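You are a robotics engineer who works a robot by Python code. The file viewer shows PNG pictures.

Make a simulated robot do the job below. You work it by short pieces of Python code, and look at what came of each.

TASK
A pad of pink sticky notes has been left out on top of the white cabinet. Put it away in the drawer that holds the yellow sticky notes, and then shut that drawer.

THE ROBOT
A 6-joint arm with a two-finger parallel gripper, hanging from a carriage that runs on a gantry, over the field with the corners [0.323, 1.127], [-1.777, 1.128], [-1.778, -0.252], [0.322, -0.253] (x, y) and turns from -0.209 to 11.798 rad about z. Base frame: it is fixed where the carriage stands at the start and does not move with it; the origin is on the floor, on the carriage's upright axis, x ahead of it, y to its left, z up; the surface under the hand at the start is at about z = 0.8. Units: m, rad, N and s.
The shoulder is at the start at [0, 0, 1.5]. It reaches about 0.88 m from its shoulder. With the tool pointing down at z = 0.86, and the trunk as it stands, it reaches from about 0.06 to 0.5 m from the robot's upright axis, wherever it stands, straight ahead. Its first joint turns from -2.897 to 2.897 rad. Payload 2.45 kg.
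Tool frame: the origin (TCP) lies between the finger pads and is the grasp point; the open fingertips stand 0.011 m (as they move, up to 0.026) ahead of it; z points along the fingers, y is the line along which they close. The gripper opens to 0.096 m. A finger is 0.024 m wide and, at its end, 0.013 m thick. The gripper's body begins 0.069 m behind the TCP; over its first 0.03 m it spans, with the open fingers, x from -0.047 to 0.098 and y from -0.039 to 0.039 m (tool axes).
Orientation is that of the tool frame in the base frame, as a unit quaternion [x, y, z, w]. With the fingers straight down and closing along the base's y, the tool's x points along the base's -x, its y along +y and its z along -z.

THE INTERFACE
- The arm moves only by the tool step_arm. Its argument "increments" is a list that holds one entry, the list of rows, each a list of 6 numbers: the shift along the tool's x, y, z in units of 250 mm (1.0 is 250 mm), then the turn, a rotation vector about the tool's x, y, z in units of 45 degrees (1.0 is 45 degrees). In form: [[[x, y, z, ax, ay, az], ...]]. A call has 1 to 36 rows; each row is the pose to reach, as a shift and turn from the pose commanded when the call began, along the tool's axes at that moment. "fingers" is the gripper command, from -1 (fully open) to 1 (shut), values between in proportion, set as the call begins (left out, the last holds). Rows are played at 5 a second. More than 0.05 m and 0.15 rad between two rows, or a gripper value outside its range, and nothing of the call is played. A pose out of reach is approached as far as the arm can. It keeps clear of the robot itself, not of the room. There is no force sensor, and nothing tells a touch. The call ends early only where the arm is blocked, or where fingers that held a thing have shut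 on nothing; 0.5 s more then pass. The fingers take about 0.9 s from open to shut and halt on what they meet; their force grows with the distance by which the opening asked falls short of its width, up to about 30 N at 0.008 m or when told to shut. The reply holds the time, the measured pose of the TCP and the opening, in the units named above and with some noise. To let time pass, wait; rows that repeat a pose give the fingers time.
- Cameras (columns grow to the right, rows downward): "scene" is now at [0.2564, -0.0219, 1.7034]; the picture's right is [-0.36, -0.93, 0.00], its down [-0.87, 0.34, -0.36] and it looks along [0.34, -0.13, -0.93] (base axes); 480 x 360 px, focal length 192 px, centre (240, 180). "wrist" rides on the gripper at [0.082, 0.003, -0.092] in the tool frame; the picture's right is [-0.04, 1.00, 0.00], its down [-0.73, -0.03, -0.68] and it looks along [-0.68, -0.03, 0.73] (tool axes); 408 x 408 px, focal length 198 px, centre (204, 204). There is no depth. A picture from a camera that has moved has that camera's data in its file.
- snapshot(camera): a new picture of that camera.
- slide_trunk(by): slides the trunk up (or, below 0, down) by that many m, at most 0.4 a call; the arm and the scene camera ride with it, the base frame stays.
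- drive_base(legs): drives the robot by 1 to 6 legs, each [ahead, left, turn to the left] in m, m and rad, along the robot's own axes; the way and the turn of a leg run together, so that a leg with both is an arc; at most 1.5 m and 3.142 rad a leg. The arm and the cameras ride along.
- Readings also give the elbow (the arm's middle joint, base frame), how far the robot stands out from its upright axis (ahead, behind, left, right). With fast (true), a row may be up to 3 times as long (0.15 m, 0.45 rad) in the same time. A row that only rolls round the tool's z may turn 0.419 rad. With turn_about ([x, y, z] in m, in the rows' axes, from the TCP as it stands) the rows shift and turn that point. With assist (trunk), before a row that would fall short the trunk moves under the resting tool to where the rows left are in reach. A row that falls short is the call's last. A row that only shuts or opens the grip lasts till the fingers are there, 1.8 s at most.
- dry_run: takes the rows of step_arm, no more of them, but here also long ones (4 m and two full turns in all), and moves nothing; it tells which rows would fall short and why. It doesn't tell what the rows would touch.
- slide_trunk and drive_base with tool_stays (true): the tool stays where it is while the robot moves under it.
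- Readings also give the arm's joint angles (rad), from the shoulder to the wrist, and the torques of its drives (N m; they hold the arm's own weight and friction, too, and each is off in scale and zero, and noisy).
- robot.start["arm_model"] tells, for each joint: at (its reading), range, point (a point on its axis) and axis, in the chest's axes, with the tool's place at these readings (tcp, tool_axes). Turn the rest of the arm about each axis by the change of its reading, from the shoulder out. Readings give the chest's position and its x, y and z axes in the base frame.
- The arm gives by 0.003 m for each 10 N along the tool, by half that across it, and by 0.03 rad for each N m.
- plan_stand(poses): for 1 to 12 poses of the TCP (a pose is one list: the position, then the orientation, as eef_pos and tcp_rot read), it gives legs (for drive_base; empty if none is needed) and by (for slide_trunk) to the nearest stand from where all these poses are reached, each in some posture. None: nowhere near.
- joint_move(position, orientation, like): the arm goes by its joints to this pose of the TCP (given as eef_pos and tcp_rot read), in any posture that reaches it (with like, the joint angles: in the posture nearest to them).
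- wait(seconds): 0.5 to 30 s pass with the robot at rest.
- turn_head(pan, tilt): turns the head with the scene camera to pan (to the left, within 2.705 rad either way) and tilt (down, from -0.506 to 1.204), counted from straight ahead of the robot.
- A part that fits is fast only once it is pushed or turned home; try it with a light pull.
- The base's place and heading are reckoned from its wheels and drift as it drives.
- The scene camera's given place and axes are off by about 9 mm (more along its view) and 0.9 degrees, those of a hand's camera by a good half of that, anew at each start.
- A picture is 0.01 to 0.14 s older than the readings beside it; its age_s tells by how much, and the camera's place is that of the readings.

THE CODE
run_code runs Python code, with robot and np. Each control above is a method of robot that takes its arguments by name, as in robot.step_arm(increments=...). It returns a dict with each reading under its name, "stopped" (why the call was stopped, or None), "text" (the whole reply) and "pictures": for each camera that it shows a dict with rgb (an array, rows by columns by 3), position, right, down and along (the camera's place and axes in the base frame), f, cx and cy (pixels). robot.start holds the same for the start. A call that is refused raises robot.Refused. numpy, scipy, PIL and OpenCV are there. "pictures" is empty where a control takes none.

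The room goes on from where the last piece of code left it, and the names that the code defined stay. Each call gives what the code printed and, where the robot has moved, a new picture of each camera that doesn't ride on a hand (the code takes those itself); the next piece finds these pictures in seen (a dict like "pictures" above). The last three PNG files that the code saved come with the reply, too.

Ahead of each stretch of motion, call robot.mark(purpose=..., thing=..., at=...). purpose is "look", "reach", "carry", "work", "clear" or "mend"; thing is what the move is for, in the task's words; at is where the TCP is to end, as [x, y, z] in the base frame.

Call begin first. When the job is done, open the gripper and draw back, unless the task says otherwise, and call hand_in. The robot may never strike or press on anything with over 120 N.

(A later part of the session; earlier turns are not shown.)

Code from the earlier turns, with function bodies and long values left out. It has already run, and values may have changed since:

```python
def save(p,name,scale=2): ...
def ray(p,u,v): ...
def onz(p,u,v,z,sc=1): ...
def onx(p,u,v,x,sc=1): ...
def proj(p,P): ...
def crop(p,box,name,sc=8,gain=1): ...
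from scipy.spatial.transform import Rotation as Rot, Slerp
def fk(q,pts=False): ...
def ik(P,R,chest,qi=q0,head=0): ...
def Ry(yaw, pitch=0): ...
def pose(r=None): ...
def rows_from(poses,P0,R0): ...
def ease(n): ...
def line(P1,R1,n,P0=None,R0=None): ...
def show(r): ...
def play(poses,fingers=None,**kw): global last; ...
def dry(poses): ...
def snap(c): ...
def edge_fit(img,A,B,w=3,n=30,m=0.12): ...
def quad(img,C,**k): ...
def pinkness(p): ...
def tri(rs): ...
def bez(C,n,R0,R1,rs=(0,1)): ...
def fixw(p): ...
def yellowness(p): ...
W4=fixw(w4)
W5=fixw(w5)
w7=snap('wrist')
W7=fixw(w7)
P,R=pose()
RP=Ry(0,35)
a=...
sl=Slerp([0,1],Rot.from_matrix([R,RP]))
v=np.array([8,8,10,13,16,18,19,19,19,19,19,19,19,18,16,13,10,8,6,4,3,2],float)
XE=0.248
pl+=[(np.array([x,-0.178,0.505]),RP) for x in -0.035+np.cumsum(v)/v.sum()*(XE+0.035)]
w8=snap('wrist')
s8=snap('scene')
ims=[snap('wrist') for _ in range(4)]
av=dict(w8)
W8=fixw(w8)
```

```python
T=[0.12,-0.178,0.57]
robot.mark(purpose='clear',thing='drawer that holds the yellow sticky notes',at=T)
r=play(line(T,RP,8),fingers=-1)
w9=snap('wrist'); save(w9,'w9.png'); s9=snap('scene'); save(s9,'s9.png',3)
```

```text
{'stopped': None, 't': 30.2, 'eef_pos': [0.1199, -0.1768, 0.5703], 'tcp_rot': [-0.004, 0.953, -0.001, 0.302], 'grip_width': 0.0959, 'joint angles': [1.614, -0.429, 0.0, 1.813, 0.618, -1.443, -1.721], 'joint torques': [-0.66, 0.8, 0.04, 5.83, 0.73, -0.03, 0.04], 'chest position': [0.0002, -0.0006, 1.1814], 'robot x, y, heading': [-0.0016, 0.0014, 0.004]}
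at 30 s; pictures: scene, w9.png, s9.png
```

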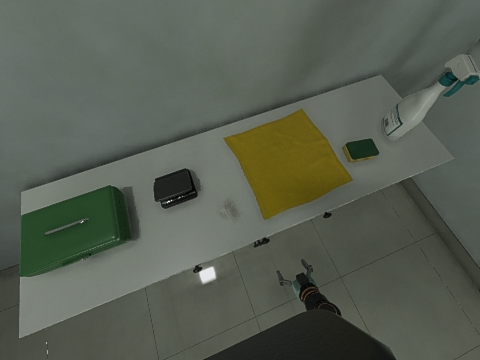

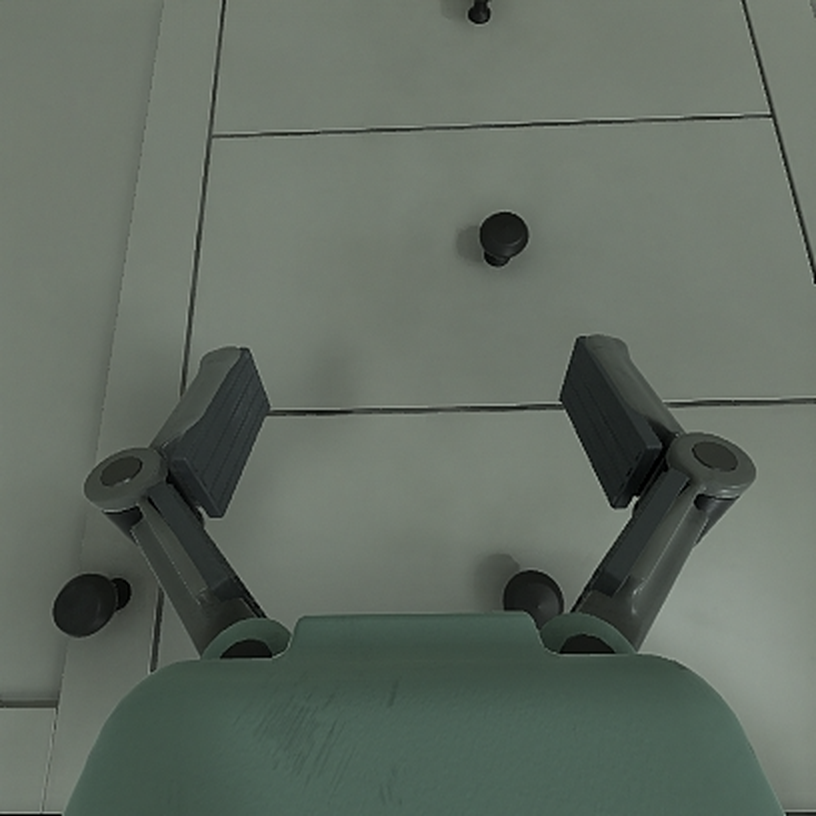

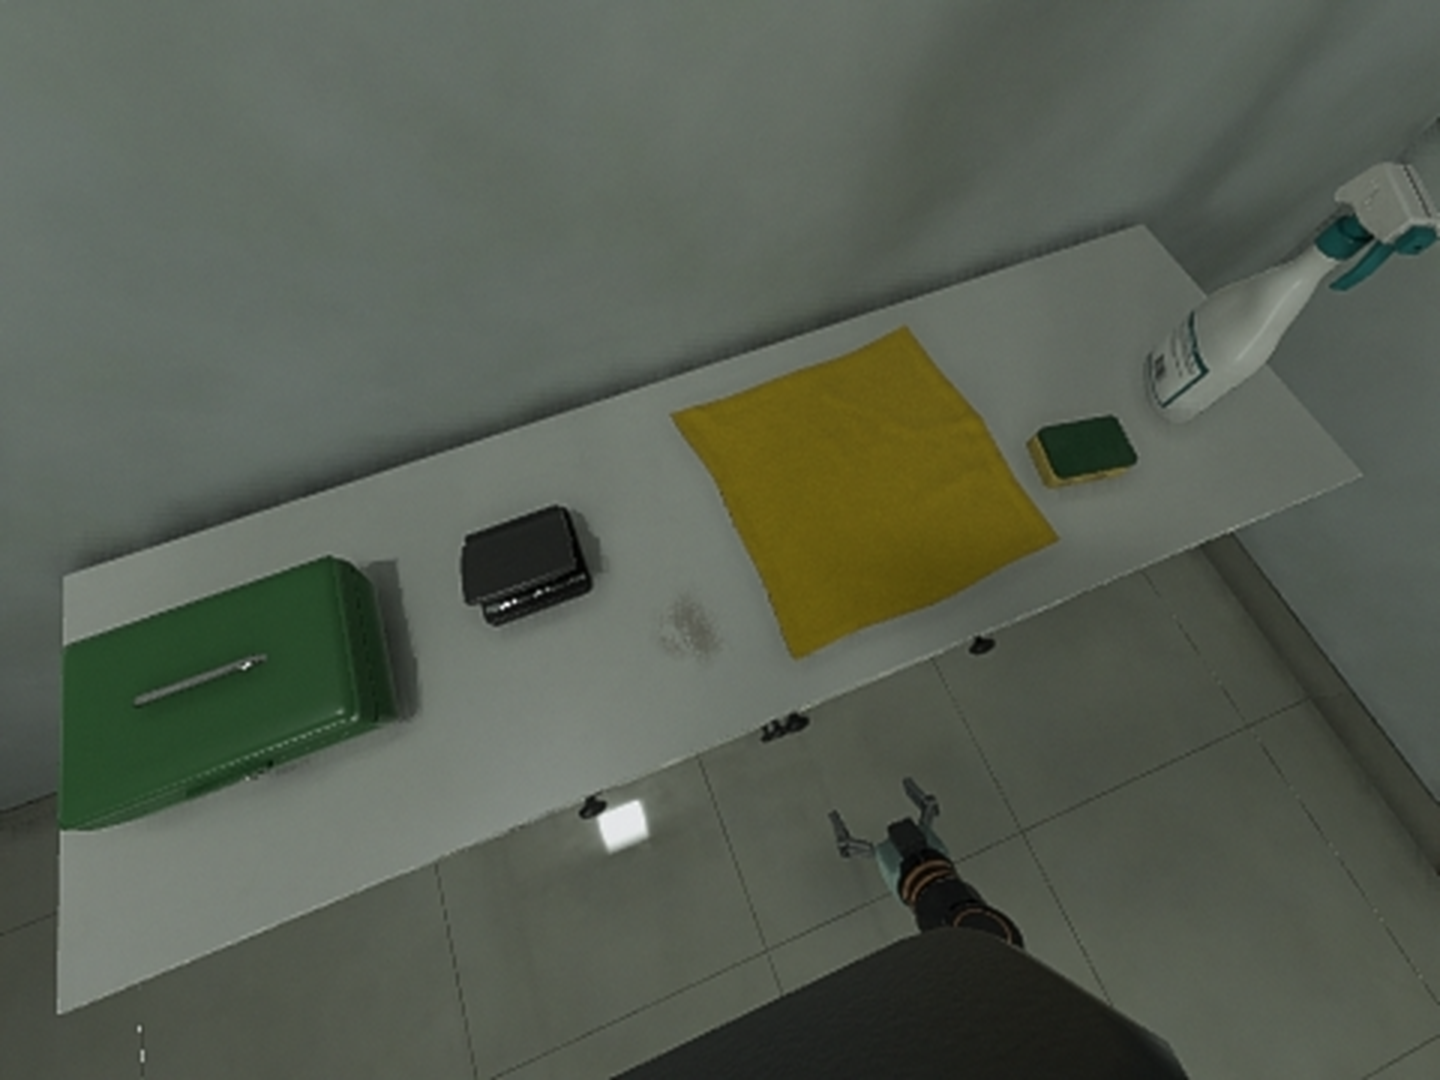

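Request:
hand_in()

```text
Handed in.
```

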